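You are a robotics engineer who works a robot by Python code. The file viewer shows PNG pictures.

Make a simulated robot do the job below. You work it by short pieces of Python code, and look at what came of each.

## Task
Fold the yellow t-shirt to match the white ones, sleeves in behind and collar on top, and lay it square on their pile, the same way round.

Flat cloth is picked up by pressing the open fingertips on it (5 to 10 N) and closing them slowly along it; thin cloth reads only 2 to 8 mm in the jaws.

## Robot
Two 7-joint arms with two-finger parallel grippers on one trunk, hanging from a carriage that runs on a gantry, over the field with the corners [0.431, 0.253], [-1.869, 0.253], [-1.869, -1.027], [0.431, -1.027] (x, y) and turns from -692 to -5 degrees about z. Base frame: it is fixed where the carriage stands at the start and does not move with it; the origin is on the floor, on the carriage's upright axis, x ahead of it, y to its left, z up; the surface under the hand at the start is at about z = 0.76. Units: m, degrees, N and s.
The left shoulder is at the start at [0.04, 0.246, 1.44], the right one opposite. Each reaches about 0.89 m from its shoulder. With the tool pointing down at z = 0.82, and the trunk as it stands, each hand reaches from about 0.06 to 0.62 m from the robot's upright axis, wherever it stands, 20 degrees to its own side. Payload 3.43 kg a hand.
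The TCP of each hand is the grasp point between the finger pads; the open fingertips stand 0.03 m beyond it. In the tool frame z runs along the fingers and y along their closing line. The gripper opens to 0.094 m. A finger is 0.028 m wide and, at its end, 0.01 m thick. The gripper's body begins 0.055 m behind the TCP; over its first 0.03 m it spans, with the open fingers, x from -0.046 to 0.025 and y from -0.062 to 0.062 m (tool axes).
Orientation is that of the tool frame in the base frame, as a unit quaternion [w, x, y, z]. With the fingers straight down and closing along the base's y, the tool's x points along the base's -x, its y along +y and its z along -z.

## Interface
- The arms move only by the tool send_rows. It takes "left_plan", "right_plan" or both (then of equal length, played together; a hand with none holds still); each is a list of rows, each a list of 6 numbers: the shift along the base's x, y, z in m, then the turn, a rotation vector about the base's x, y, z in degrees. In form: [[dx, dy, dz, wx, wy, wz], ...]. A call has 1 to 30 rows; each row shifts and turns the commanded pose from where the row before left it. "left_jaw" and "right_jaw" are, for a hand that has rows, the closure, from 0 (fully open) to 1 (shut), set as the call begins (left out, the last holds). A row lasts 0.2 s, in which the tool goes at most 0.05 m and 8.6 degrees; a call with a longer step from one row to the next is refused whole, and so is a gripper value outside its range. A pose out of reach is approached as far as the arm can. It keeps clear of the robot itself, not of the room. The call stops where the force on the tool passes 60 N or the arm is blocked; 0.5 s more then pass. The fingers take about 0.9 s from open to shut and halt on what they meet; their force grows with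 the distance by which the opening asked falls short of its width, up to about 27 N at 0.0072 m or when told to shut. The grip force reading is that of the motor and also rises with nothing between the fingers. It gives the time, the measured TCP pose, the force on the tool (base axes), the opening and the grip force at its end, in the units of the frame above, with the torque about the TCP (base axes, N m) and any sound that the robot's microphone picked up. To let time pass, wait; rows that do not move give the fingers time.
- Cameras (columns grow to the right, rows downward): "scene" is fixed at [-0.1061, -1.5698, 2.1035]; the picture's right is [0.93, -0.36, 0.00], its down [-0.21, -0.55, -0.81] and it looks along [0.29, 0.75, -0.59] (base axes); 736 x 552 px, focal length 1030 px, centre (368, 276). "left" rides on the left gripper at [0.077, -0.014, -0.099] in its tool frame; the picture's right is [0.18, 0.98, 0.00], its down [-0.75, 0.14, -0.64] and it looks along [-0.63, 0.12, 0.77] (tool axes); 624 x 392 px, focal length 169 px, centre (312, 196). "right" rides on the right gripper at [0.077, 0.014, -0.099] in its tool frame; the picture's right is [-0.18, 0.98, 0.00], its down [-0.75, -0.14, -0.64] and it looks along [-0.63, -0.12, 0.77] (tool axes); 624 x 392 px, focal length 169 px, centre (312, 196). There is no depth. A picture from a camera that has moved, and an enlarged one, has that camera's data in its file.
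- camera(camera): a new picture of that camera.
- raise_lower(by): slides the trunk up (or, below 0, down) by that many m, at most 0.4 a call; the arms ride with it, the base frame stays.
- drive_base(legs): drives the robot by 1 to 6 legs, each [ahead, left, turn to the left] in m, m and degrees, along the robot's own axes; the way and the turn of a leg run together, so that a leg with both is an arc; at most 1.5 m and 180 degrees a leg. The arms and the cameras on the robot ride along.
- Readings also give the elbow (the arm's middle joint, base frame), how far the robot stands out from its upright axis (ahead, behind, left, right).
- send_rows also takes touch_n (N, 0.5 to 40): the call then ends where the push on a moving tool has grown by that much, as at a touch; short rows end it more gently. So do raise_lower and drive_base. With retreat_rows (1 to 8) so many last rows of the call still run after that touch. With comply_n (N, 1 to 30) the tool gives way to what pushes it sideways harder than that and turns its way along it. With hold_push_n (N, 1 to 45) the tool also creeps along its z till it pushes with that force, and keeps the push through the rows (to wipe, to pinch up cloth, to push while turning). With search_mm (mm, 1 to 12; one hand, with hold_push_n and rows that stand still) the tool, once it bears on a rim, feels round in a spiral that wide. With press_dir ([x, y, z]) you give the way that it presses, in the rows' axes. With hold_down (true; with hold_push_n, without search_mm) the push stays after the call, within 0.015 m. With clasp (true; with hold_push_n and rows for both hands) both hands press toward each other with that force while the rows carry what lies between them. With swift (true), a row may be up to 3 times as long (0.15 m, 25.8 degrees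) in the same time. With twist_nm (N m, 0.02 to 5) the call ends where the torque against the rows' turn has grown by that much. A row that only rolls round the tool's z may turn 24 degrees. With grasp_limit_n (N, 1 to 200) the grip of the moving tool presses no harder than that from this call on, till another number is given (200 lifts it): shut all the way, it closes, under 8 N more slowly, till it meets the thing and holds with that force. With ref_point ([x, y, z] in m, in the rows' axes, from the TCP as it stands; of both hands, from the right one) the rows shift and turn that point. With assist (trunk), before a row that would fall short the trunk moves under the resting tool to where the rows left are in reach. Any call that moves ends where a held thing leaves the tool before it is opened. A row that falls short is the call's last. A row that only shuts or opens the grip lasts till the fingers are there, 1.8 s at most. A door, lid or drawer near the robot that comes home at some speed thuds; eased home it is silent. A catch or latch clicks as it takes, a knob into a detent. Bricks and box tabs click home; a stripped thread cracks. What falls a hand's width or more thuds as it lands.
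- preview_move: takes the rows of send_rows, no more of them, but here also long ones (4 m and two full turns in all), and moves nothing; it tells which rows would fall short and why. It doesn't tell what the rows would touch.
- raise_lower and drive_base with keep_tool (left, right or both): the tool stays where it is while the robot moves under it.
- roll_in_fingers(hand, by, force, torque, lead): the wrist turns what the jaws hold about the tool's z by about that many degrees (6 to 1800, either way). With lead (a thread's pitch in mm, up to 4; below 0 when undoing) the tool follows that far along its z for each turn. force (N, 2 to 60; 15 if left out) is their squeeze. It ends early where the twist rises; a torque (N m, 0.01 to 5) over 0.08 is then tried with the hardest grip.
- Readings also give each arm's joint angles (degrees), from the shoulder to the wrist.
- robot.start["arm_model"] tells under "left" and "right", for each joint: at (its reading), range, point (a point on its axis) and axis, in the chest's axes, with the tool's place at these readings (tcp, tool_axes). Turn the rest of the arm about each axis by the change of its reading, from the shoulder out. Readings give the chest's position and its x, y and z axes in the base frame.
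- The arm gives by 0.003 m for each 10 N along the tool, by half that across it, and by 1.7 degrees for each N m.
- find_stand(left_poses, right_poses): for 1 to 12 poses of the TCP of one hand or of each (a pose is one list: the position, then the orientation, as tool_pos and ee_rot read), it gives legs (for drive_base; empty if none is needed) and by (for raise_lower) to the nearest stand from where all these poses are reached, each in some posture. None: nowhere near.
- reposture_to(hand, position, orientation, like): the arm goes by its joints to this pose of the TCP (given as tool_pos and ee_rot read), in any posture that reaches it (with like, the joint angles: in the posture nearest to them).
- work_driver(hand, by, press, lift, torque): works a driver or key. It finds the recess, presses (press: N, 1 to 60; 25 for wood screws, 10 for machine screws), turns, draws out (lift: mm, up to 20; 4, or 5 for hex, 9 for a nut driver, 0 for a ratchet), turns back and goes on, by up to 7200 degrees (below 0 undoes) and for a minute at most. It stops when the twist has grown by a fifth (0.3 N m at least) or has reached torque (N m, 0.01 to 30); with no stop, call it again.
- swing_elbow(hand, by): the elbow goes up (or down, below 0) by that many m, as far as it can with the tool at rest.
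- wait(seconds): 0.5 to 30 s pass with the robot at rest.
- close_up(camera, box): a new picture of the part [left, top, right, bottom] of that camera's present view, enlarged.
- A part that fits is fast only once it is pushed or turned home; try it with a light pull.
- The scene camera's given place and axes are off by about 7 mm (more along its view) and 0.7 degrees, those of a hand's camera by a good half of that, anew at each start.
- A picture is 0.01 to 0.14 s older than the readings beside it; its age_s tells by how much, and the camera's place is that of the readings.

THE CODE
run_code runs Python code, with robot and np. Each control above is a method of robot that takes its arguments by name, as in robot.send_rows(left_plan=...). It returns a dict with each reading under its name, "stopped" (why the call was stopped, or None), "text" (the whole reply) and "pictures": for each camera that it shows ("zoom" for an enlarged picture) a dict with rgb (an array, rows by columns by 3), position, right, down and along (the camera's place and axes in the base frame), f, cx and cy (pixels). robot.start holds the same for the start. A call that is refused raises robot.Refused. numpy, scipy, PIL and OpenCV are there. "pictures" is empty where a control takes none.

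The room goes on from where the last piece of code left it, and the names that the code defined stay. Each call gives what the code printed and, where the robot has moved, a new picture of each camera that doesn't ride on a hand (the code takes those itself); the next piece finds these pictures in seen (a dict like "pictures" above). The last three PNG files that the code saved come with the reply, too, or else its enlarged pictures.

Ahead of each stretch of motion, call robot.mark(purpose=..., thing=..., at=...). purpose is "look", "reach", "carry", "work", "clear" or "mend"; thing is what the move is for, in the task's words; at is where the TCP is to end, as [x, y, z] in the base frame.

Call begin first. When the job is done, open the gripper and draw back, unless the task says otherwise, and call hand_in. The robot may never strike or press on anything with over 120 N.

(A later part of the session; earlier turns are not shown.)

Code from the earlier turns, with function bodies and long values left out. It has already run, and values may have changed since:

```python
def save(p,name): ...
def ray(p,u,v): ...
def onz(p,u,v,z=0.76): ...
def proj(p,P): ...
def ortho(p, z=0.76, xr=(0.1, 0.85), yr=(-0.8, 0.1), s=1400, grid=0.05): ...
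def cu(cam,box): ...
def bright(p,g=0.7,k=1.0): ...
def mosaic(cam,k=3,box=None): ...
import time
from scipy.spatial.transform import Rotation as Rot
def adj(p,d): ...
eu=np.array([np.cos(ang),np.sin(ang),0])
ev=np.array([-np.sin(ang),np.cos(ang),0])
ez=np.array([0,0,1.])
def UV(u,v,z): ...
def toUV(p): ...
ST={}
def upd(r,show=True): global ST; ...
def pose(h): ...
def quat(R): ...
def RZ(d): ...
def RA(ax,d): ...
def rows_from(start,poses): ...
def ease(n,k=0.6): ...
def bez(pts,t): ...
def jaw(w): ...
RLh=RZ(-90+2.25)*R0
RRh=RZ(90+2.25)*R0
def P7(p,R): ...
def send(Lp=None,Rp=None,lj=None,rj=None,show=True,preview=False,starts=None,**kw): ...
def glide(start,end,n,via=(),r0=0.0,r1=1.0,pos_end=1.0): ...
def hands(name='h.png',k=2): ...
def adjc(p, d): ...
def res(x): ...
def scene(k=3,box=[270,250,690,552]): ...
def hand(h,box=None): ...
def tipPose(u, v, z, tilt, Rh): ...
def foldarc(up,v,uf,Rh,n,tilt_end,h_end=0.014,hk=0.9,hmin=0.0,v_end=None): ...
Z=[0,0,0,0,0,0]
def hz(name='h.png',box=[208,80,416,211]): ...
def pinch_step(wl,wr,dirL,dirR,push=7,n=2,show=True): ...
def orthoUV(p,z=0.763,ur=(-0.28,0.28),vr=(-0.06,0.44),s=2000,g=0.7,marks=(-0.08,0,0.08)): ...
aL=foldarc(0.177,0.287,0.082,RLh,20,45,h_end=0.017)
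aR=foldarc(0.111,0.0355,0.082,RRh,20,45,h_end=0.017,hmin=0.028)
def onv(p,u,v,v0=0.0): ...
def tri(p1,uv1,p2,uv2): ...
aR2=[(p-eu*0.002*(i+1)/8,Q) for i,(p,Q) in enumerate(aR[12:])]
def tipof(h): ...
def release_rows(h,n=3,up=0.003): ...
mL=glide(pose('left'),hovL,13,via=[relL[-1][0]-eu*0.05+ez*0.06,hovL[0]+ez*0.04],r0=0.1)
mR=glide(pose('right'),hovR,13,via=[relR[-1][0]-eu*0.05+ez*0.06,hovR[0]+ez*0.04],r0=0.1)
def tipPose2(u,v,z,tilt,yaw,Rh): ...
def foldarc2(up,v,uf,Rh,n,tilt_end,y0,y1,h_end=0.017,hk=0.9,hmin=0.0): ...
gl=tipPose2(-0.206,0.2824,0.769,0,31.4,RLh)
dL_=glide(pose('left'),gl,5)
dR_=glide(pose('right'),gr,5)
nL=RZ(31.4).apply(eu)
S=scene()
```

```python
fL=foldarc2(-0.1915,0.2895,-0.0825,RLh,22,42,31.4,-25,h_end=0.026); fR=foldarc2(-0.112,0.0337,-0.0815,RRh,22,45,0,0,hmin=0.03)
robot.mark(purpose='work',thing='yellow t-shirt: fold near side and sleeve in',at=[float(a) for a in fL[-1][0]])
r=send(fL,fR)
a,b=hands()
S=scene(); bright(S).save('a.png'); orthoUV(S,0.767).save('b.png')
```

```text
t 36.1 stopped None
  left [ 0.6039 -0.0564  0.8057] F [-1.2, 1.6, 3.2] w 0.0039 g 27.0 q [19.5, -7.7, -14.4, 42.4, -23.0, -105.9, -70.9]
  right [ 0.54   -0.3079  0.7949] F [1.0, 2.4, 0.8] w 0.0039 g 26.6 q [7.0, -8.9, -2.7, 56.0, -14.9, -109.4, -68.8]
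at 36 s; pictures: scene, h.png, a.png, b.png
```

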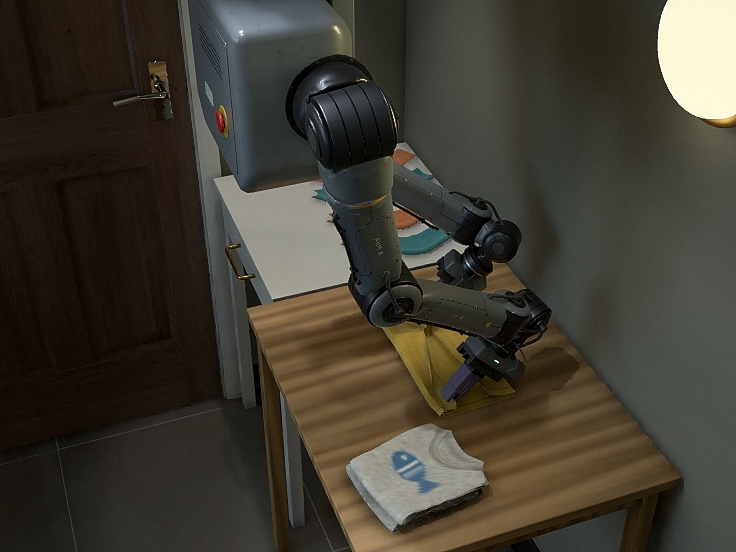

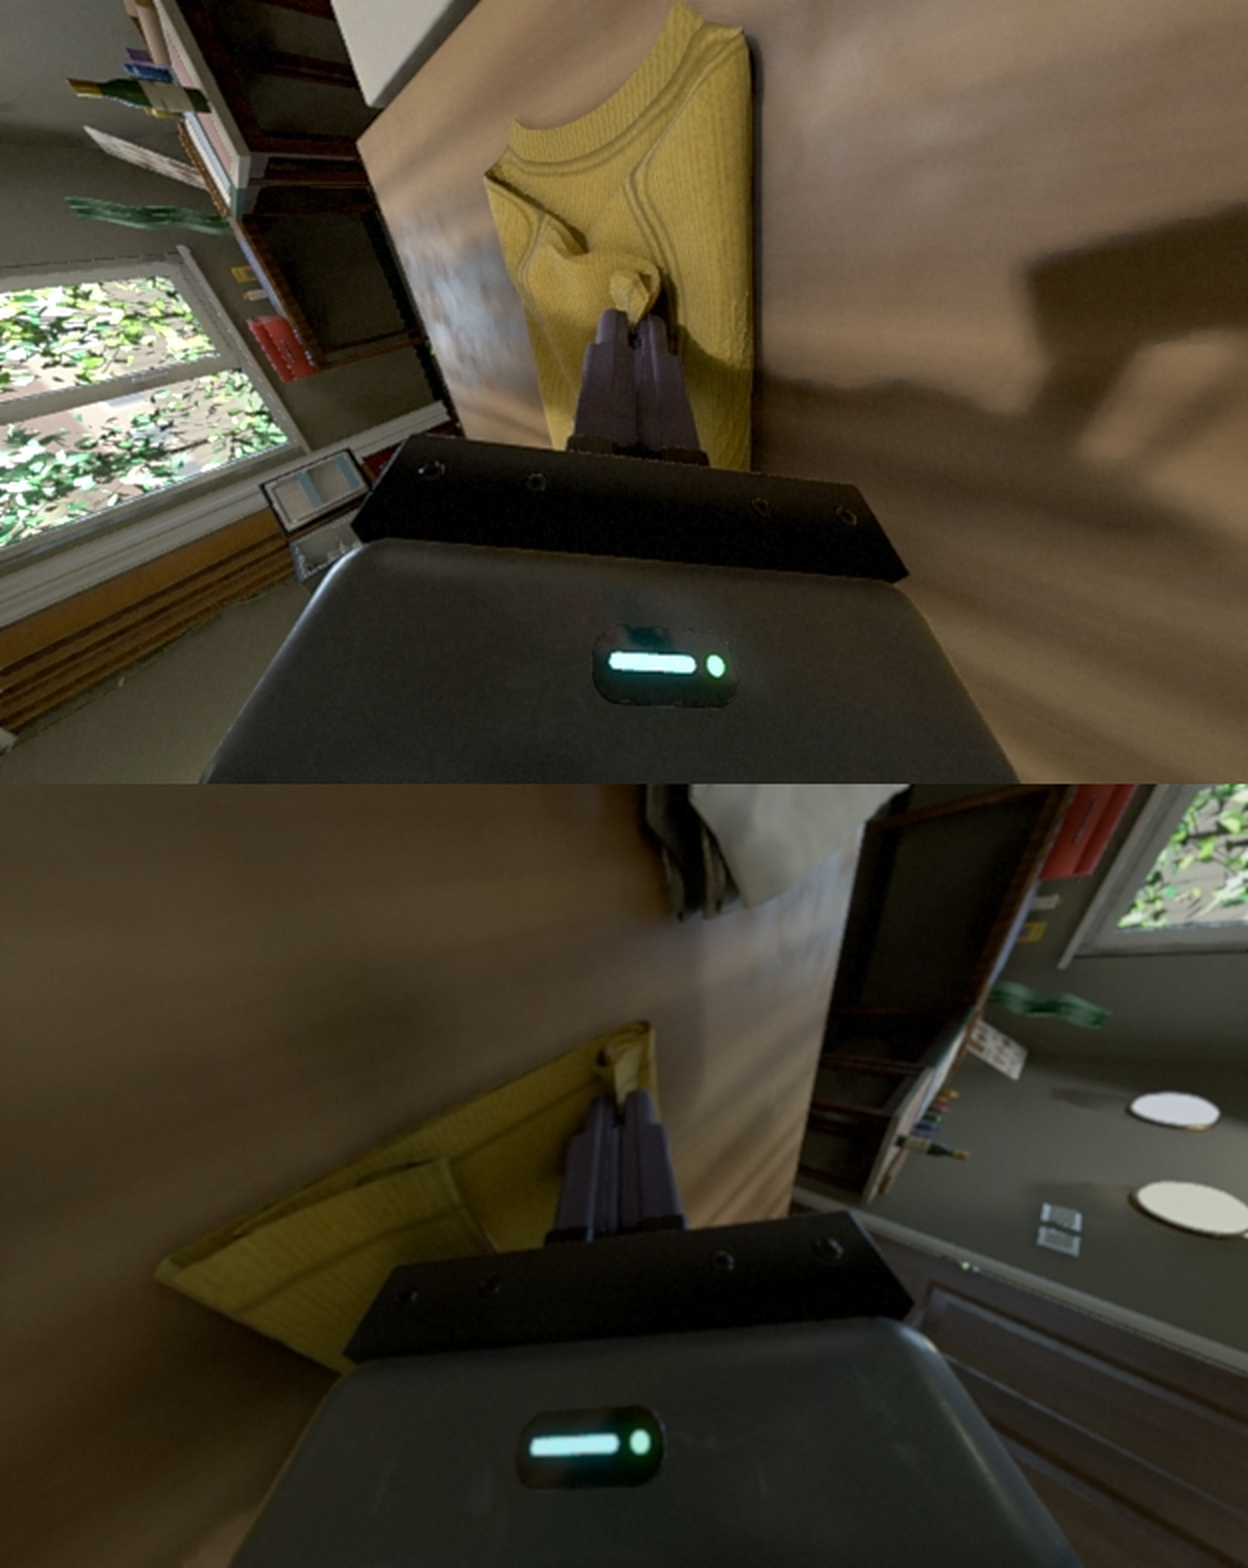

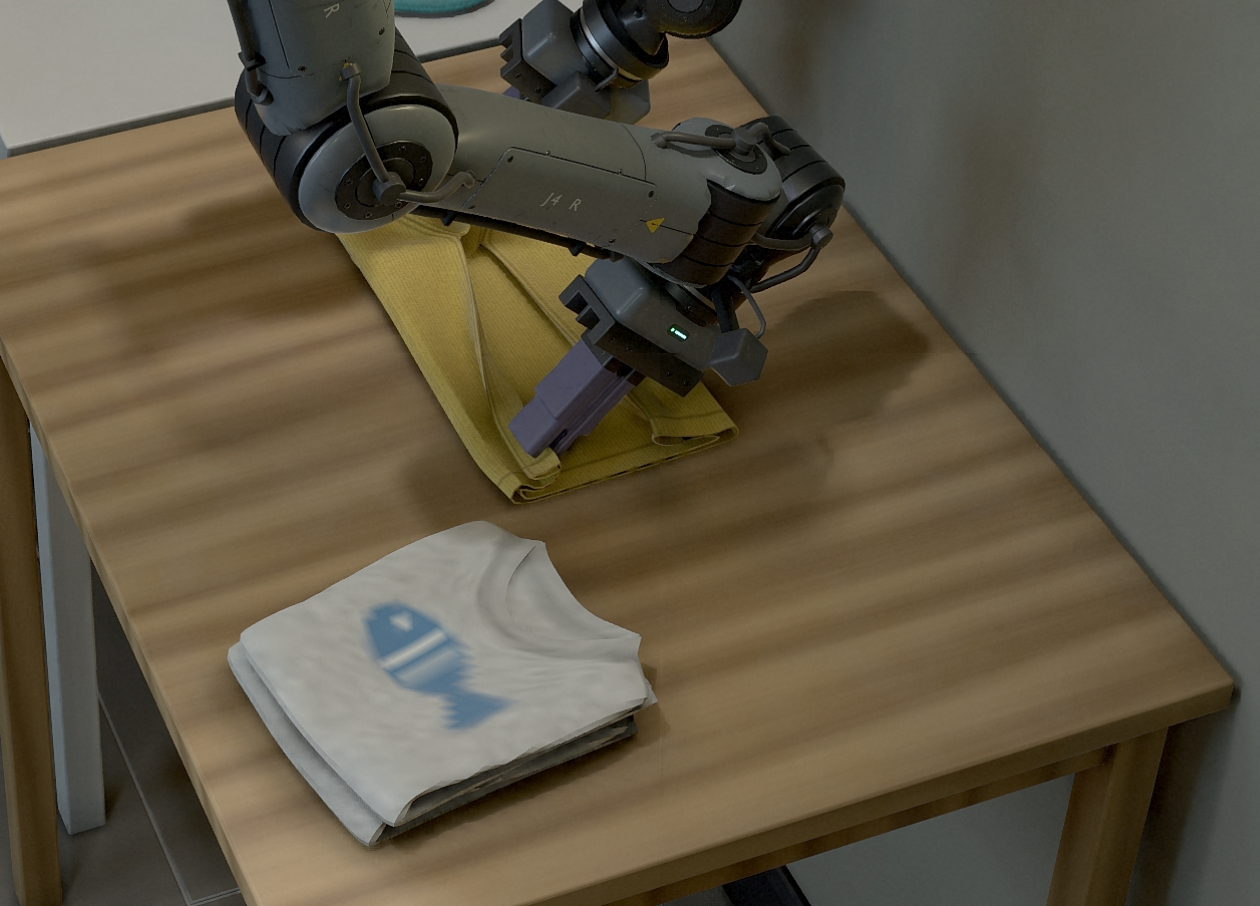

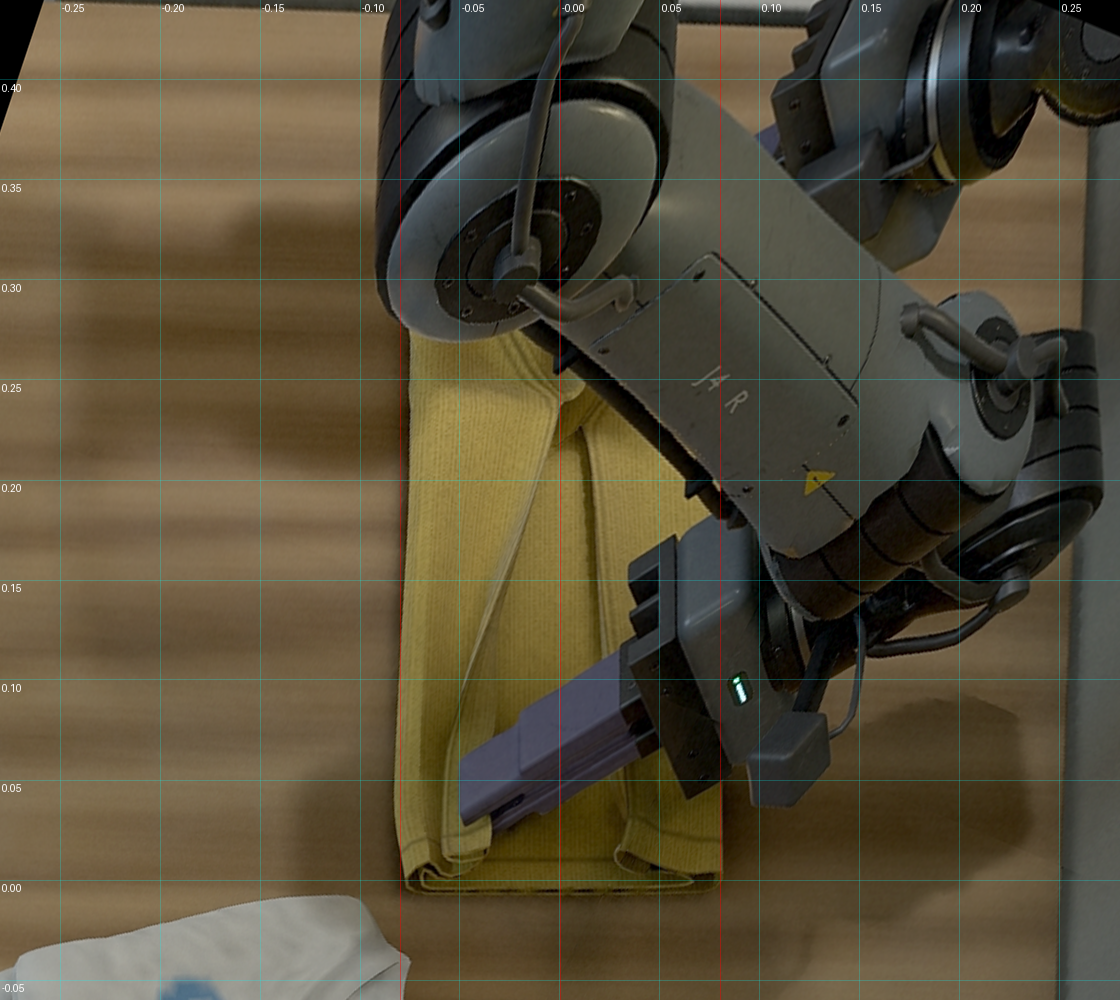

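```python
print(tipof('left'),tipof('right'),ST['chest position'],ST['robot x, y, heading'])
def base(): 
    b=ST['robot x, y, heading']; return np.array([b[0],b[1],b[2],ST['chest position'][2]])
def conv(ps,new,cur=None):
    # the pose that, held now, becomes ps after the robot has gone to `new` (x,y,heading,chest z)
    cur=base() if cur is None else cur
    Rr=RZ(cur[2]-new[2]); return [(Rr.apply(p-np.array([new[0],new[1],new[3]]))+np.array([cur[0],cur[1],cur[3]]),Rr*Q) for p,Q in ps]
RL3=RZ(-90)*RLh; RR3=RZ(-90)*RRh
def tp3(h,u,v,z,lean,out=5):
    # lean>0: hand leans toward +v ; out: leans away from the other hand
    Q=RA(eu,-lean)*RA(ev,out if h=='left' else -out)*(RL3 if h=='left' else RR3)
    return UV(u,v,z)-Q.apply([0,0,0.03]),Q
def arc3(h,u,v0,v1,n,lean=38,z0=0.766,z1=0.792,hk=0.85,out=5):
    r=(v1-v0)/2; c=(v0+v1)/2; o=[]
    for t in ease(n,0.5):
        th=np.pi*t; s=np.clip((t-0.1)/0.85,0,1)
        o.append(tp3(h,u,c-r*np.cos(th)*(1-0.15*np.sin(th)),z0+hk*r*np.sin(th)+(z1-z0)*t,lean*s,out))
    return o
def seq3(h,out=5,lean=38):
    u=0.06 if h=='left' else -0.06
    return [tp3(h,u,0.025,0.86,0,out),tp3(h,u,0.025,0.766,0,out)]+arc3(h,u,0.042,0.343,10,lean=lean,out=out)+[tp3(h,u,0.38,0.86,lean*0.6,out),tp3(h,u,0.21,0.86,0,out),tp3(h,u,0.21,0.77,0,out)]
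upL=[tipPose2(0.05,0.29,0.86,15,0,RLh)]; upR=[tipPose(-0.02,0.034,0.86,15,RRh)]
def test(new,**k):
    r=robot.preview_move(left_plan=rows_from(pose('left'),upL+conv(seq3('left',**k),new)),right_plan=rows_from(pose('right'),upR+conv(seq3('right',**k),new)))
    return r['text']
for new in [(0.42,0.24,-80,1.32),(0.42,0.15,-80,1.40),(0.42,0.18,-70,1.36),(0.35,0.15,-60,1.34),(0.3,0.1,-45,1.32)]:
    print(new,test(np.array(new)))
```

```text
[0.0265 0.2903 0.7833] [-0.0505  0.0331  0.7737] [0.2601, -0.1771, 1.4402] [0.2583, -0.177, 0.1]
(0.42, 0.24, -80, 1.32) right hand would fall short: row 3, 6, 7, 8, 9, 10, 11, 12, 13, 14, 15, 16 (row 3: the arm would meet the robot's body; short by 0.079 m and 0.0 degrees; another posture of the arm reaches the last pose; with assist the robot looks for a place from which the rows are in reach)
(0.42, 0.15, -80, 1.4) right hand would fall short: row 2 (row 2: the arm would meet the robot's body; short by 0.027 m and 2.0 degrees; another posture of the arm reaches the last pose; with assist the robot looks for a place from which the rows are in reach)
(0.42, 0.18, -70, 1.36) left hand would fall short: row 2, 3, 4, 5 (row 2: the arm would meet the robot's body; short by 0.008 m and 1.0 degrees; another posture of the arm reaches the last pose; with assist the robot looks for a place from which the rows are in reach)
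(0.35, 0.15, -60, 1.34) left hand would fall short: row 3, 4, 5, 10, 11, 12, 13, 14 (row 3: the arm would meet the robot's body; short by 0.094 m and 0.0 degrees; another posture of the arm reaches the last pose; with assist the robot looks for a place from which the rows are in reach)
right hand would fall short: row 7, 8, 9, 10, 11, 12, 13, 14, 15 (row 7: the arm would meet the robot's body; short by 0.008 m and 1.0 degrees; another posture of the arm reaches the last pose; with assist the robot looks for a place from which the rows are in reach)
(0.3, 0.1, -45, 1.32) left hand would fall short: row 2, 3, 4, 5, 10, 11, 12, 13, 14 (row 2: the arm would meet the robot's body; short by 0.058 m and 10.0 degrees; another posture of the arm reaches the last pose; with assist the robot looks for a place from which the rows are in reach)
right hand would fall short: row 6, 7, 8, 9, 10, 11, 12, 13, 14, 15 (row 6: the arm would meet the robot's body; short by 0.033 m and 3.0 degrees; another posture of the arm reaches the last pose; with assist the robot looks for a place from which the rows are in reach)
at 36 s; pictures: scene
```

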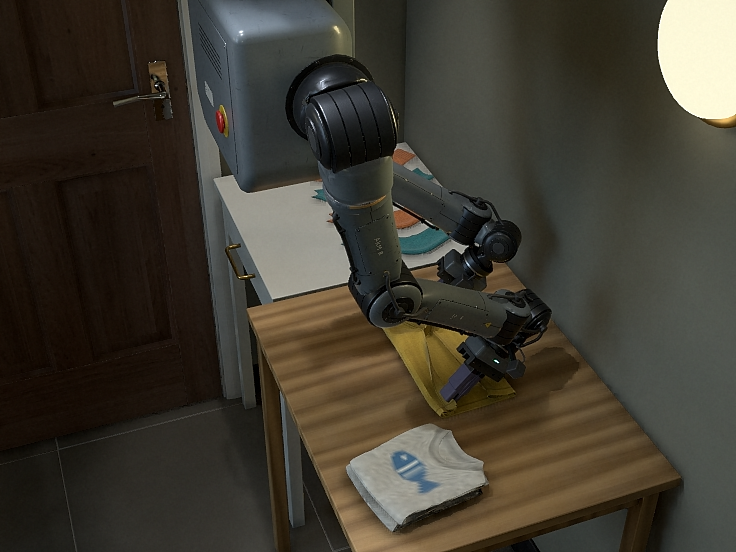

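```python
import re
def short(t): return ' | '.join(re.sub(r'; another posture.*|; with assist.*','',l).replace(' hand would fall short','') for l in t.split('\n'))
for out in (5,8,11):
  for new in [(0.42,0.15,-80,1.40),(0.42,0.15,-75,1.40),(0.42,0.18,-75,1.38),(0.42,0.2,-72,1.36),(0.425,0.13,-85,1.40),(0.425,0.12,-75,1.44)]:
    print(out,new,short(test(np.array(new),out=out)))
```

```text
5 (0.42, 0.15, -80, 1.4) right: row 2 (row 2: the arm would meet the robot's body; short by 0.027 m and 2.0 degrees
5 (0.42, 0.15, -75, 1.4) every row is in reach
5 (0.42, 0.18, -75, 1.38) every row is in reach
5 (0.42, 0.2, -72, 1.36) every row is in reach
5 (0.425, 0.13, -85, 1.4) right: row 2, 3, 4 (row 2: the arm would meet the robot's body; short by 0.051 m and 3.0 degrees
5 (0.425, 0.12, -75, 1.44) every row is in reach
8 (0.42, 0.15, -80, 1.4) right: row 2, 3 (row 2: the arm would meet the robot's body; short by 0.049 m and 4.0 degrees
8 (0.42, 0.15, -75, 1.4) every row is in reach
8 (0.42, 0.18, -75, 1.38) left: row 3, 4, 5, 6, 7, 9 (row 3: the arm would meet the robot's body; short by 0.094 m and 0.0 degrees | right: row 2 (row 2: the arm would meet the robot's body; short by 0.034 m and 3.0 degrees
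8 (0.42, 0.2, -72, 1.36) left: row 2, 3, 4, 5, 6, 7, 8, 9, 10, 11, 12, 13, 14, 15 (row 2: the arm would meet the robot's body; short by 0.021 m and 2.0 degrees
8 (0.425, 0.13, -85, 1.4) left: row 8, 9, 10, 11, 12, 13, 14, 15 (row 8: the arm would meet the robot's body; short by 0.018 m and 2.0 degrees | right: row 2, 3, 4 (row 2: the arm would meet the robot's body; short by 0.07 m and 6.0 degrees
8 (0.425, 0.12, -75, 1.44) every row is in reach
11 (0.42, 0.15, -80, 1.4) left: row 6, 8, 9, 10, 11, 12, 13, 14, 15, 16 (row 6: the arm would meet the robot's body; short by 0.042 m and 4.0 degrees | right: row 2, 3, 4, 5 (row 2: the arm would meet the robot's body; short by 0.056 m and 5.0 degrees
11 (0.42, 0.15, -75, 1.4) left: row 2, 3, 4, 5, 6, 8, 9, 10, 11, 12, 13, 14, 15, 16 (row 2: the arm would meet the robot's body; short by 0.031 m and 5.0 degrees | right: row 2 (row 2: the arm would meet the robot's body; short by 0.04 m and 5.0 degrees
11 (0.42, 0.18, -75, 1.38) left: row 2, 3, 4, 5, 9, 10, 11, 12, 13, 14, 15, 16 (row 2: the arm would meet the robot's body; short by 0.027 m and 3.0 degrees | right: row 2, 3, 4, 5 (row 2: the arm would meet the robot's body; short by 0.046 m and 5.0 degrees
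11 (0.42, 0.2, -72, 1.36) left: row 2, 3, 4, 5, 6, 9, 10, 11, 12, 13, 14, 15 (row 2: the arm would meet the robot's body; short by 0.044 m and 5.0 degrees | right: row 2, 3, 4, 5 (row 2: the arm would meet the robot's body; short by 0.012 m and 1.0 degrees
11 (0.425, 0.13, -85, 1.4) left: row 6, 8, 9, 10, 11, 12, 13, 14, 15, 16 (row 6: the arm would meet the robot's body; short by 0.037 m and 4.0 degrees | right: row 2, 3, 4, 5 (row 2: the arm would meet the robot's body; short by 0.07 m and 6.0 degrees
11 (0.425, 0.12, -75, 1.44) left: row 15 (row 15: the arm would meet the robot's body; short by 0.026 m and 3.0 degrees
at 36 s; pictures: scene
```

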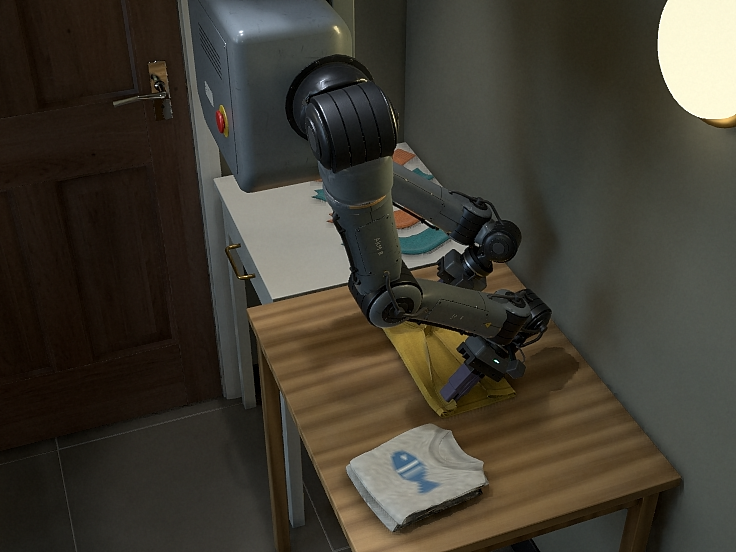

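```python
# does the preview see arm against arm?
r=robot.preview_move(left_plan=rows_from(pose('left'),upL+[tipPose(0.05,0.17,0.86,0,RLh)]),right_plan=rows_from(pose('right'),upR+[tipPose(0.05,0.13,0.86,0,RRh)])); print(short(r['text']))
t0=time.time(); good=[]
for h in (-20,-35,-50,-62):
  for xr in (0.28,0.35):
    for yr in (-0.1,-0.02,0.06,0.14):
      for zc_ in (1.44,1.36):
        t=test(np.array((xr,yr,h,zc_)),out=2,lean=30)
        n=sum(len(re.findall(r'\d+',l.split('(')[0])) for l in t.split('\n'))
        if n<=3: print((xr,yr,h,zc_),short(t))
print(time.time()-t0)
```

```text
left: row 2 (row 2: the arm would meet the other arm; short by 0.025 m and 3.0 degrees | right: row 2 (row 2: the arm would meet the other arm; short by 0.018 m and 2.0 degrees
(0.28, 0.06, -50, 1.44) right: row 12, 13, 14 (row 12: the arm would meet the robot's body; short by 0.023 m and 2.0 degrees
(0.28, 0.14, -50, 1.44) left: row 3, 4 (row 3: the arm is stretched; short by 0.078 m and 0.0 degrees
(0.35, -0.02, -50, 1.44) right: row 12, 13, 14 (row 12: the arm would meet the robot's body; short by 0.037 m and 3.0 degrees
(0.35, 0.06, -50, 1.44) every row is in reach
(0.35, 0.14, -50, 1.44) left: row 3, 4 (row 3: the arm would meet the robot's body; short by 0.078 m and 0.0 degrees
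(0.28, 0.14, -62, 1.44) left: row 3 (row 3: the arm is stretched; short by 0.008 m and 0.0 degrees | right: row 13 (row 13: the arm would meet the robot's body; short by 0.018 m and 0.0 degrees; the last pose is in reach with the trunk moved by -0.25 m
(0.35, 0.06, -62, 1.44) every row is in reach
(0.35, 0.14, -62, 1.44) every row is in reach
48.68950605392456
at 36 s; pictures: scene
```

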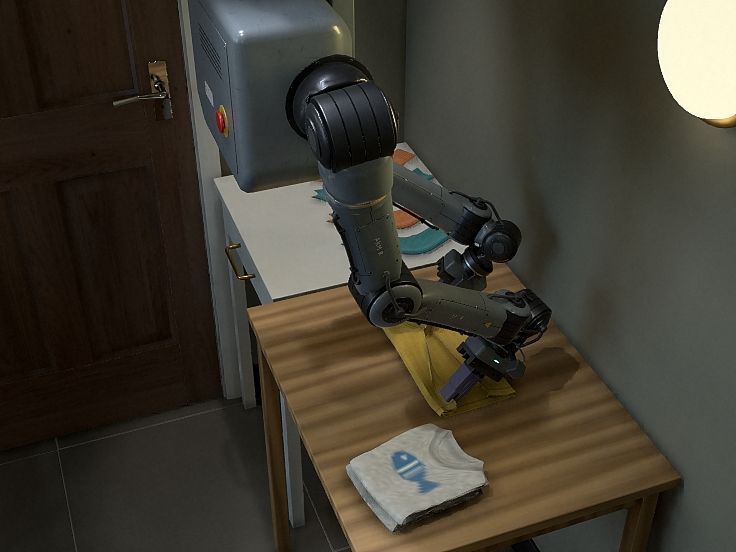

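```python
AM=robot.start['arm_model']
def fk(h,q):
    m=AM[h]; Rm=np.eye(3); t=np.zeros(3); pts=[];axs=[]
    for p,a,q0,qi in zip(m['point'],m['axis'],m['at'],q):
        p=np.array(p);a=np.array(a);a=a/np.linalg.norm(a)
        pts.append(Rm@p+t);axs.append(Rm@a)
        Rj=Rot.from_rotvec(a*np.radians(qi-q0)).as_matrix()
        t=t+Rm@(p-Rj@p); Rm=Rm@Rj
    return Rm@np.array(m['tcp'])+t,Rot.from_matrix(Rm@np.array(m['tool_axes']).T),np.array(pts),np.array(axs)
def follow(h,q,ps,b,W=None,qref=None,k=0.0,sub=2):
    q=np.array(q,float); out=[]; W=np.ones(7) if W is None else W
    Rb=RZ(-b[2]); c=np.array([b[0],b[1],b[3]])
    for p,Q in ps:
        p=Rb.apply(p-c);Q=Rb*Q
        for it in range(6):
            P,Rm,pts,axs=fk(h,q); J=np.vstack([np.cross(axs,P-pts).T,axs.T])
            e=np.r_[p-P,(Q*Rm.inv()).as_rotvec()]
            Jw=J*W; Jp=W[:,None]*(Jw.T@np.linalg.inv(Jw@Jw.T+1e-5*np.eye(6)))
            dq=Jp@e*(0.5 if it<2 else 1)
            if qref is not None and it==0: dq+=(np.eye(7)-Jp@J)@np.radians(qref-q)*k
            q=q+np.degrees(dq)
        out.append((q.copy(),Rb.inv().apply(fk(h,q)[2])+c))
    return out
b0=base()
data=[('left',[18.8,4.2,-23.2,55.5,-30.4,-68.0,-38.1],aL[:12],[11.5,38.3,-73.7,106.9,11.5,-67.0,-20.9]),
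('right',[7.6,4.3,-22.1,69.2,-24.2,-73.0,-47.7],aR[:12],[0.1,27.2,-54.9,93.2,11.9,-55.2,-42.9]),
('left',[11.5,38.3,-73.7,106.9,11.5,-67.0,-20.9],aL[12:],[18.1,25.9,-114.0,83.9,67.4,-52.5,-33.3]),
('right',[0.1,27.2,-54.9,93.2,11.9,-55.2,-42.9],aR2,[-0.3,26.7,-71.5,84.5,43.1,-33.8,-50.8]),
('left',[18.2,26.1,-114.0,84.5,67.9,-52.7,-33.9],mL,[-20.7,34.7,-57.2,112.0,1.4,-72.4,-25.5]),
('right',[-0.4,27.0,-71.5,85.2,43.3,-34.2,-51.1],mR,[-26.2,21.4,-34.7,109.1,-3.1,-75.8,-49.3]),
('left',[-26.6,26.8,-48.4,104.2,9.0,-66.9,-10.9],fL,[19.5,-7.7,-14.4,42.4,-23.0,-105.9,-70.9]),
('right',[-23.1,18.4,-33.0,100.2,-5.6,-70.6,-49.7],fR,[7.0,-8.9,-2.7,56.0,-14.9,-109.4,-68.8])]
np.set_printoptions(precision=3,linewidth=160)
for h,q,ps,qe in data: print(h,np.round(follow(h,q,ps,b0)[-1][0]),qe)
```

```text
left [ 12.  38. -74. 107.  12. -67. -22.] [11.5, 38.3, -73.7, 106.9, 11.5, -67.0, -20.9]
right [  0.  27. -54.  93.  12. -55. -44.] [0.1, 27.2, -54.9, 93.2, 11.9, -55.2, -42.9]
left [  18.   26. -114.   84.   67.  -52.  -33.] [18.1, 25.9, -114.0, 83.9, 67.4, -52.5, -33.3]
right [ -0.  27. -71.  85.  43. -34. -51.] [-0.3, 26.7, -71.5, 84.5, 43.1, -33.8, -50.8]
left [-20.  34. -57. 112.   1. -72. -25.] [-20.7, 34.7, -57.2, 112.0, 1.4, -72.4, -25.5]
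right [-27.  21. -34. 109.  -4. -76. -50.] [-26.2, 21.4, -34.7, 109.1, -3.1, -75.8, -49.3]
left [  20.   -8.  -15.   42.  -22. -106.  -72.] [19.5, -7.7, -14.4, 42.4, -23.0, -105.9, -70.9]
right [   7.   -9.   -3.   57.  -14. -110.  -69.] [7.0, -8.9, -2.7, 56.0, -14.9, -109.4, -68.8]
at 36 s; pictures: none, as the robot has not moved
```

```python
def plan3(new,out=2,lean=30,back=0.09):
    P={}
    fw=RZ(new[2]).apply([1,0,0])
    for h in('left','right'):
        u=0.06 if h=='left' else -0.06
        rel=release_rows(h)
        hov=tp3(h,u,0.025,0.87,0,out); hov=(hov[0]-fw*back,hov[1])
        hc=conv([hov],new)[0]
        d=-rel[-1][1].apply([0,0,1])
        A=glide(rel[-1],hc,16,via=[rel[-1][0]+d*0.09,],r0=0.12)
        B=glide(hov,tp3(h,u,0.025,0.766,0,out),8,via=[tp3(h,u,0.025,0.85,0,out)[0]])
        C=arc3(h,u,0.042,0.343,24,lean=lean,out=out)
        g=tp3(h,u*0.95,0.21,0.77,0,out)
        D=glide(C[-1],g,12,via=[C[-1][0]+ev*0.05+ez*0.09,g[0]+ez*0.1])
        P[h]=dict(rel=rel,A=A,B=B,C=C,D=D)
    return P
def evalstand(new,**k):
    P=plan3(new,**k); o={}
    for h in P:
        s=follow(h,ST[h+'_joint angles'],P[h]['rel']+P[h]['A'],base())
        s2=follow(h,s[-1][0],P[h]['B']+P[h]['C']+P[h]['D'],new)
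        Qs=np.array([a for a,_ in s2]); E=np.array([b[3] for _,b in s2])
        o[h]=(Qs,E)
    return P,o
for new in [(0.35,0.06,-50),(0.33,0.08,-52),(0.32,0.09,-55),(0.30,0.1,-58),(0.35,0.06,-62),(0.33,0.11,-62),(0.35,0.14,-62),(0.30,0.12,-64)]:
    new=np.array(new+(1.4402,)); P,o=evalstand(new)
    sub=lambda h:P[h]['rel'][-1:]+P[h]['A'][3::4]+conv(P[h]['B'][3::4]+P[h]['C'][1::2]+P[h]['D'][2::3],new)
    t=robot.preview_move(left_plan=rows_from(pose('left'),sub('left')),right_plan=rows_from(pose('right'),sub('right')))['text']
    print(new,'elbow xmax %.3f'%o['left'][1][:,0].max(),short(t))
    for h in o: print('   ',h,np.round(o[h][0].min(0)),np.round(o[h][0].max(0)))
```

```text
[  0.35   0.06 -50.     1.44] elbow xmax 0.616 every row is in reach
    left [-42. -11. -34.  37. -45. -91. -87.] [ 28.  26. -11. 121. -16. -31. -66.]
    right [ -16.   -5. -114.   74.   -6. -103.  -33.] [ 22.  21. -18. 112.  13. -75.  45.]
[  0.33   0.08 -52.     1.44] elbow xmax 0.606 every row is in reach
    left [-41. -12. -30.  28. -46. -91. -90.] [ 33.  18.  -6. 119. -19. -33. -68.]
    right [ -10.   -5. -112.   71.   -4. -101.  -34.] [ 23.  17. -19. 108.  16. -74.  39.]
[  0.32   0.09 -55.     1.44] elbow xmax 0.603 every row is in reach
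    left [-42. -10. -27.  29. -46. -91. -92.] [ 33.  13.  -1. 119. -19. -33. -69.]
    right [  -6.   -6. -112.   65.   -4. -100.  -35.] [ 23.  14. -21. 105.  18. -73.  34.]
[  0.3    0.1  -58.     1.44] elbow xmax 0.594 right: row 19 (row 19: the arm would meet the robot's body; short by 0.017 m and 0.0 degrees
    left [-41.  -8. -23.  28. -48. -91. -97.] [ 34.   5.   9. 118. -19. -35. -71.]
    right [  -0.   -9. -112.   55.   -2.  -98.  -35.] [ 23.   9. -23. 100.  21. -71.  28.]
[  0.35   0.06 -62.     1.44] elbow xmax 0.628 every row is in reach
    left [-53.  -3. -24.  56. -40. -93. -86.] [ 17.  22.  -4. 126. -10. -25. -67.]
    right [  -6.   -8. -120.   67.   -6. -101.  -33.] [ 23.  14. -28. 107.  15. -74.  38.]
[  0.33   0.11 -62.     1.44] elbow xmax 0.615 every row is in reach
    left [-45.  -6. -23.  36. -42. -92. -88.] [ 30.  16.  -1. 121. -16. -31. -69.]
    right [  -1.   -7. -115.   56.   -5.  -98.  -37.] [ 24.  12. -23. 103.  19. -71.  29.]
[  0.35   0.14 -62.     1.44] elbow xmax 0.789 every row is in reach
    left [-14. -14. -58.  11. -83. -90. -84.] [ 42.  51. -19. 119.  11. -34.   0.]
    right [  -0.   -6. -115.   55.   -7.  -96.  -41.] [ 26.  16. -19. 106.  19. -71.  29.]
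[  0.3    0.12 -64.     1.44] elbow xmax 0.598 right: row 19 (row 19: the arm would meet the robot's body; short by 0.013 m and 0.0 degrees
    left [-43.  -7. -18.  33. -46. -91. -97.] [ 32.   4.  11. 119. -19. -34. -72.]
    right [   5.  -12. -113.   42.   -2.  -96.  -37.] [ 24.   6. -25.  96.  23. -66.  21.]
at 36 s; pictures: scene
```

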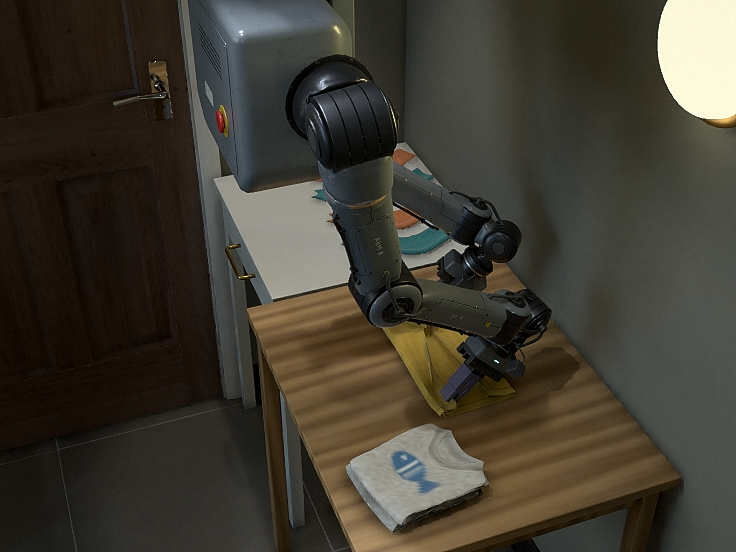

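```python
new3=np.array([0.35,0.08,-60,1.4402])
P,o=evalstand(new3,lean=38)
sub=lambda h:P[h]['rel'][-1:]+P[h]['A'][3::4]+conv(P[h]['B'][3::4]+P[h]['C'][1::2]+P[h]['D'][2::3],new3)
print(robot.preview_move(left_plan=rows_from(pose('left'),sub('left')),right_plan=rows_from(pose('right'),sub('right')))['text'],o['left'][1][:,0].max())
print(send(P['left']['rel']+P['left']['A'],P['right']['rel']+P['right']['A'],preview=True)['text'])
def keyx(p,Q): return max((p+Q.apply(k))[0]+r_ for k,r_ in[([0,0,-0.19],0.06),([0.085,0,-0.1],0.03),([0,0.06,-0.07],0.02),([0,-0.06,-0.07],0.02)])
for h in P: print(h,np.round([keyx(*a) for a in [pose(h)]+P[h]['A']],3), np.abs(np.array(rows_from(P[h]['rel'][-1],P[h]['A']))).max(0))
def leg_to(new,cur=None):
    cur=base() if cur is None else cur
    th=new[2]-cur[2]; d=RZ(-cur[2]-th/2).apply([new[0]-cur[0],new[1]-cur[1],0])/np.sinc(np.radians(th)/2/np.pi)
    return [float(d[0]),float(d[1]),float(th)]
def along_leg(leg,s,cur=None):
    cur=base() if cur is None else cur
    th=leg[2]*s; d=RZ(cur[2]+th/2).apply([leg[0]*s,leg[1]*s,0])*np.sinc(np.radians(th)/2/np.pi)
    return np.array([cur[0]+d[0],cur[1]+d[1],cur[2]+th,cur[3]])
leg=leg_to(new3); print(leg)
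print([round(keyx(*conv([P['left']['A'][-1]],base(),along_leg(leg,s))[0]),3) for s in np.linspace(0,1,9)])
```

```text
right hand would fall short: row 18, 19 (row 18: the arm would meet the robot's body; short by 0.008 m and 1.0 degrees; another posture of the arm reaches the last pose; with assist the robot looks for a place from which the rows are in reach) 0.626790725243159
every row is in reach
every row is in reach
left [0.78  0.783 0.787 0.787 0.787 0.785 0.783 0.78  0.775 0.768 0.761 0.753 0.744 0.735 0.729 0.726 0.723] [0.006 0.006 0.008 1.631 3.047 0.341]
right [0.735 0.738 0.743 0.743 0.743 0.741 0.739 0.734 0.728 0.72  0.711 0.7   0.689 0.678 0.673 0.668 0.664] [0.007 0.007 0.009 0.681 3.725 2.41 ]
[-0.05116481540893094, 0.28117563943952206, -60.1]
[np.float64(0.723), np.float64(0.728), np.float64(0.734), np.float64(0.736), np.float64(0.736), np.float64(0.732), np.float64(0.726), np.float64(0.716), np.float64(0.704)]
at 36 s; pictures: scene
```

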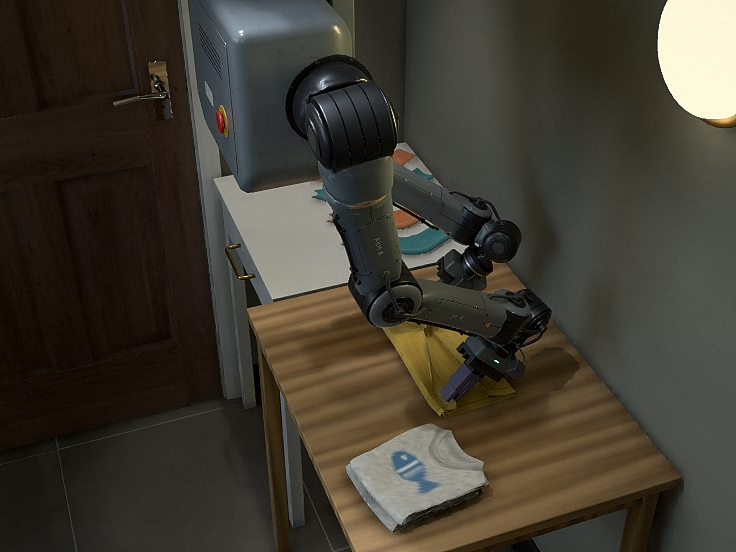

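```python
for new in [(0.365,0.09,-62),(0.375,0.09,-65),(0.38,0.10,-68),(0.39,0.10,-66),(0.37,0.10,-64)]:
    new=np.array(new+(1.4402,)); P,o=evalstand(new,lean=40,back=0.06)
    sub=lambda h:P[h]['rel'][-1:]+P[h]['A'][3::4]+conv(P[h]['B'][3::4]+P[h]['C'][1::2]+P[h]['D'][2::3],new)
    t=robot.preview_move(left_plan=rows_from(pose('left'),sub('left')),right_plan=rows_from(pose('right'),sub('right')))['text']
    leg=leg_to(new)
    print(new,'elbow xmax %.3f'%o['left'][1][:,0].max(),'hand xmax',max(keyx(*conv([P['left']['A'][-1]],base(),along_leg(leg,s))[0]) for s in np.linspace(0,1,9)),short(t))
    for h in o: print('   ',h,np.round(o[h][0].min(0)),np.round(o[h][0].max(0)))
```

```text
[  0.365   0.09  -62.      1.44 ] elbow xmax 0.672 hand xmax 0.763588498826568 right: row 19 (row 19: the arm would meet the robot's body; short by 0.021 m and 0.0 degrees
    left [-47.  -5. -26.  46. -35. -91. -80.] [ 23.  34. -13. 124.   6. -13. -64.]
    right [  -3.  -10. -128.   66.   -8. -104.  -38.] [ 30.  18. -23. 108.  16. -73.  43.]
[  0.375   0.09  -65.      1.44 ] elbow xmax 0.719 hand xmax 0.7615411512520592 right: row 19 (row 19: the arm would meet the robot's body; short by 0.02 m and 0.0 degrees
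    left [-46.  -5. -33.  51. -33. -92. -76.] [ 20.  38. -14. 126.  14. -12. -61.]
    right [  -3.  -10. -131.   65.   -9. -104.  -38.] [ 30.  18. -25. 108.  15. -73.  43.]
[  0.38   0.1  -68.     1.44] elbow xmax 0.746 hand xmax 0.766708702262229 right: row 19 (row 19: the arm would meet the robot's body; short by 0.009 m and 0.0 degrees
    left [-45.  -4. -36.  52. -31. -92. -74.] [ 20.  39. -13. 126.  20. -13. -58.]
    right [  -2.  -10. -132.   61.  -10. -102.  -40.] [ 31.  17. -26. 108.  16. -72.  41.]
[  0.39   0.1  -66.     1.44] elbow xmax 0.774 hand xmax 0.7613889260695041 every row is in reach
    left [-38.  -5. -46.  50. -31. -92. -72.] [ 21.  43. -17. 125.  25. -15. -54.]
    right [  -3.   -8. -132.   65.  -11. -103.  -40.] [ 32.  20. -23. 110.  14. -73.  44.]
[  0.37   0.1  -64.     1.44] elbow xmax 0.699 hand xmax 0.767611460518096 right: row 19 (row 19: the arm would meet the robot's body; short by 0.01 m and 0.0 degrees
    left [-45.  -5. -30.  46. -34. -91. -77.] [ 23.  36. -14. 124.  10. -13. -62.]
    right [  -2.   -9. -129.   64.   -9. -103.  -39.] [ 31.  18. -23. 108.  16. -73.  42.]
at 36 s; pictures: scene
```

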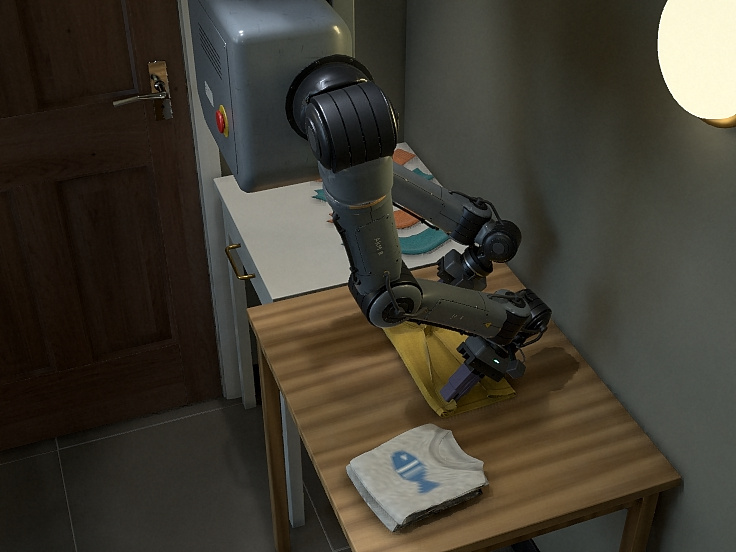

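```python
new3=np.array([0.365,0.10,-62,1.4402]); P,o=evalstand(new3,lean=33,back=0.08)
sub=lambda h:P[h]['rel'][-1:]+P[h]['A'][3::4]+conv(P[h]['B'][3::4]+P[h]['C'][1::2]+P[h]['D'][2::3],new3)
t=robot.preview_move(left_plan=rows_from(pose('left'),sub('left')),right_plan=rows_from(pose('right'),sub('right')))['text']; print(t,o['left'][1][:,0].max())
if t.startswith('every'):
    robot.mark(purpose='clear',thing='yellow t-shirt, near flap',at=[float(a) for a in P['left']['A'][-1][0]])
    r=send(P['left']['rel'],P['right']['rel'],lj=jaw(0.022),rj=jaw(0.022))
    a,b=hz()
    r=send(P['left']['A'],P['right']['A'],lj=jaw(0.04),rj=jaw(0.04))
    S=scene(); bright(S).save('a.png'); a,b=hands('b.png')
```

```text
every row is in reach 0.6727888336672896
t 37.0 stopped None
  left [ 0.604 -0.056  0.809] F [-0.1, 0.0, 1.1] w 0.0219 g 0.0 q [19.0, -7.8, -13.7, 43.6, -23.5, -106.8, -71.1]
  right [ 0.54  -0.308  0.799] F [1.0, 2.1, -0.5] w 0.0216 g 0.1 q [6.5, -9.0, -2.6, 57.3, -15.0, -110.3, -68.8]
t 41.0 stopped None
  left [ 0.667 -0.136  0.9  ] F [-0.1, 2.6, 0.5] w 0.0399 g 0.1 q [4.2, -4.7, -20.1, 86.4, -30.6, -92.6, -64.4]
  right [ 0.614 -0.246  0.9  ] F [0.2, -0.7, 0.4] w 0.0396 g 0.0 q [-6.1, 1.8, -27.0, 99.6, -3.6, -91.9, -33.7]
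at 41 s; pictures: scene, h.png, a.png, b.png
```

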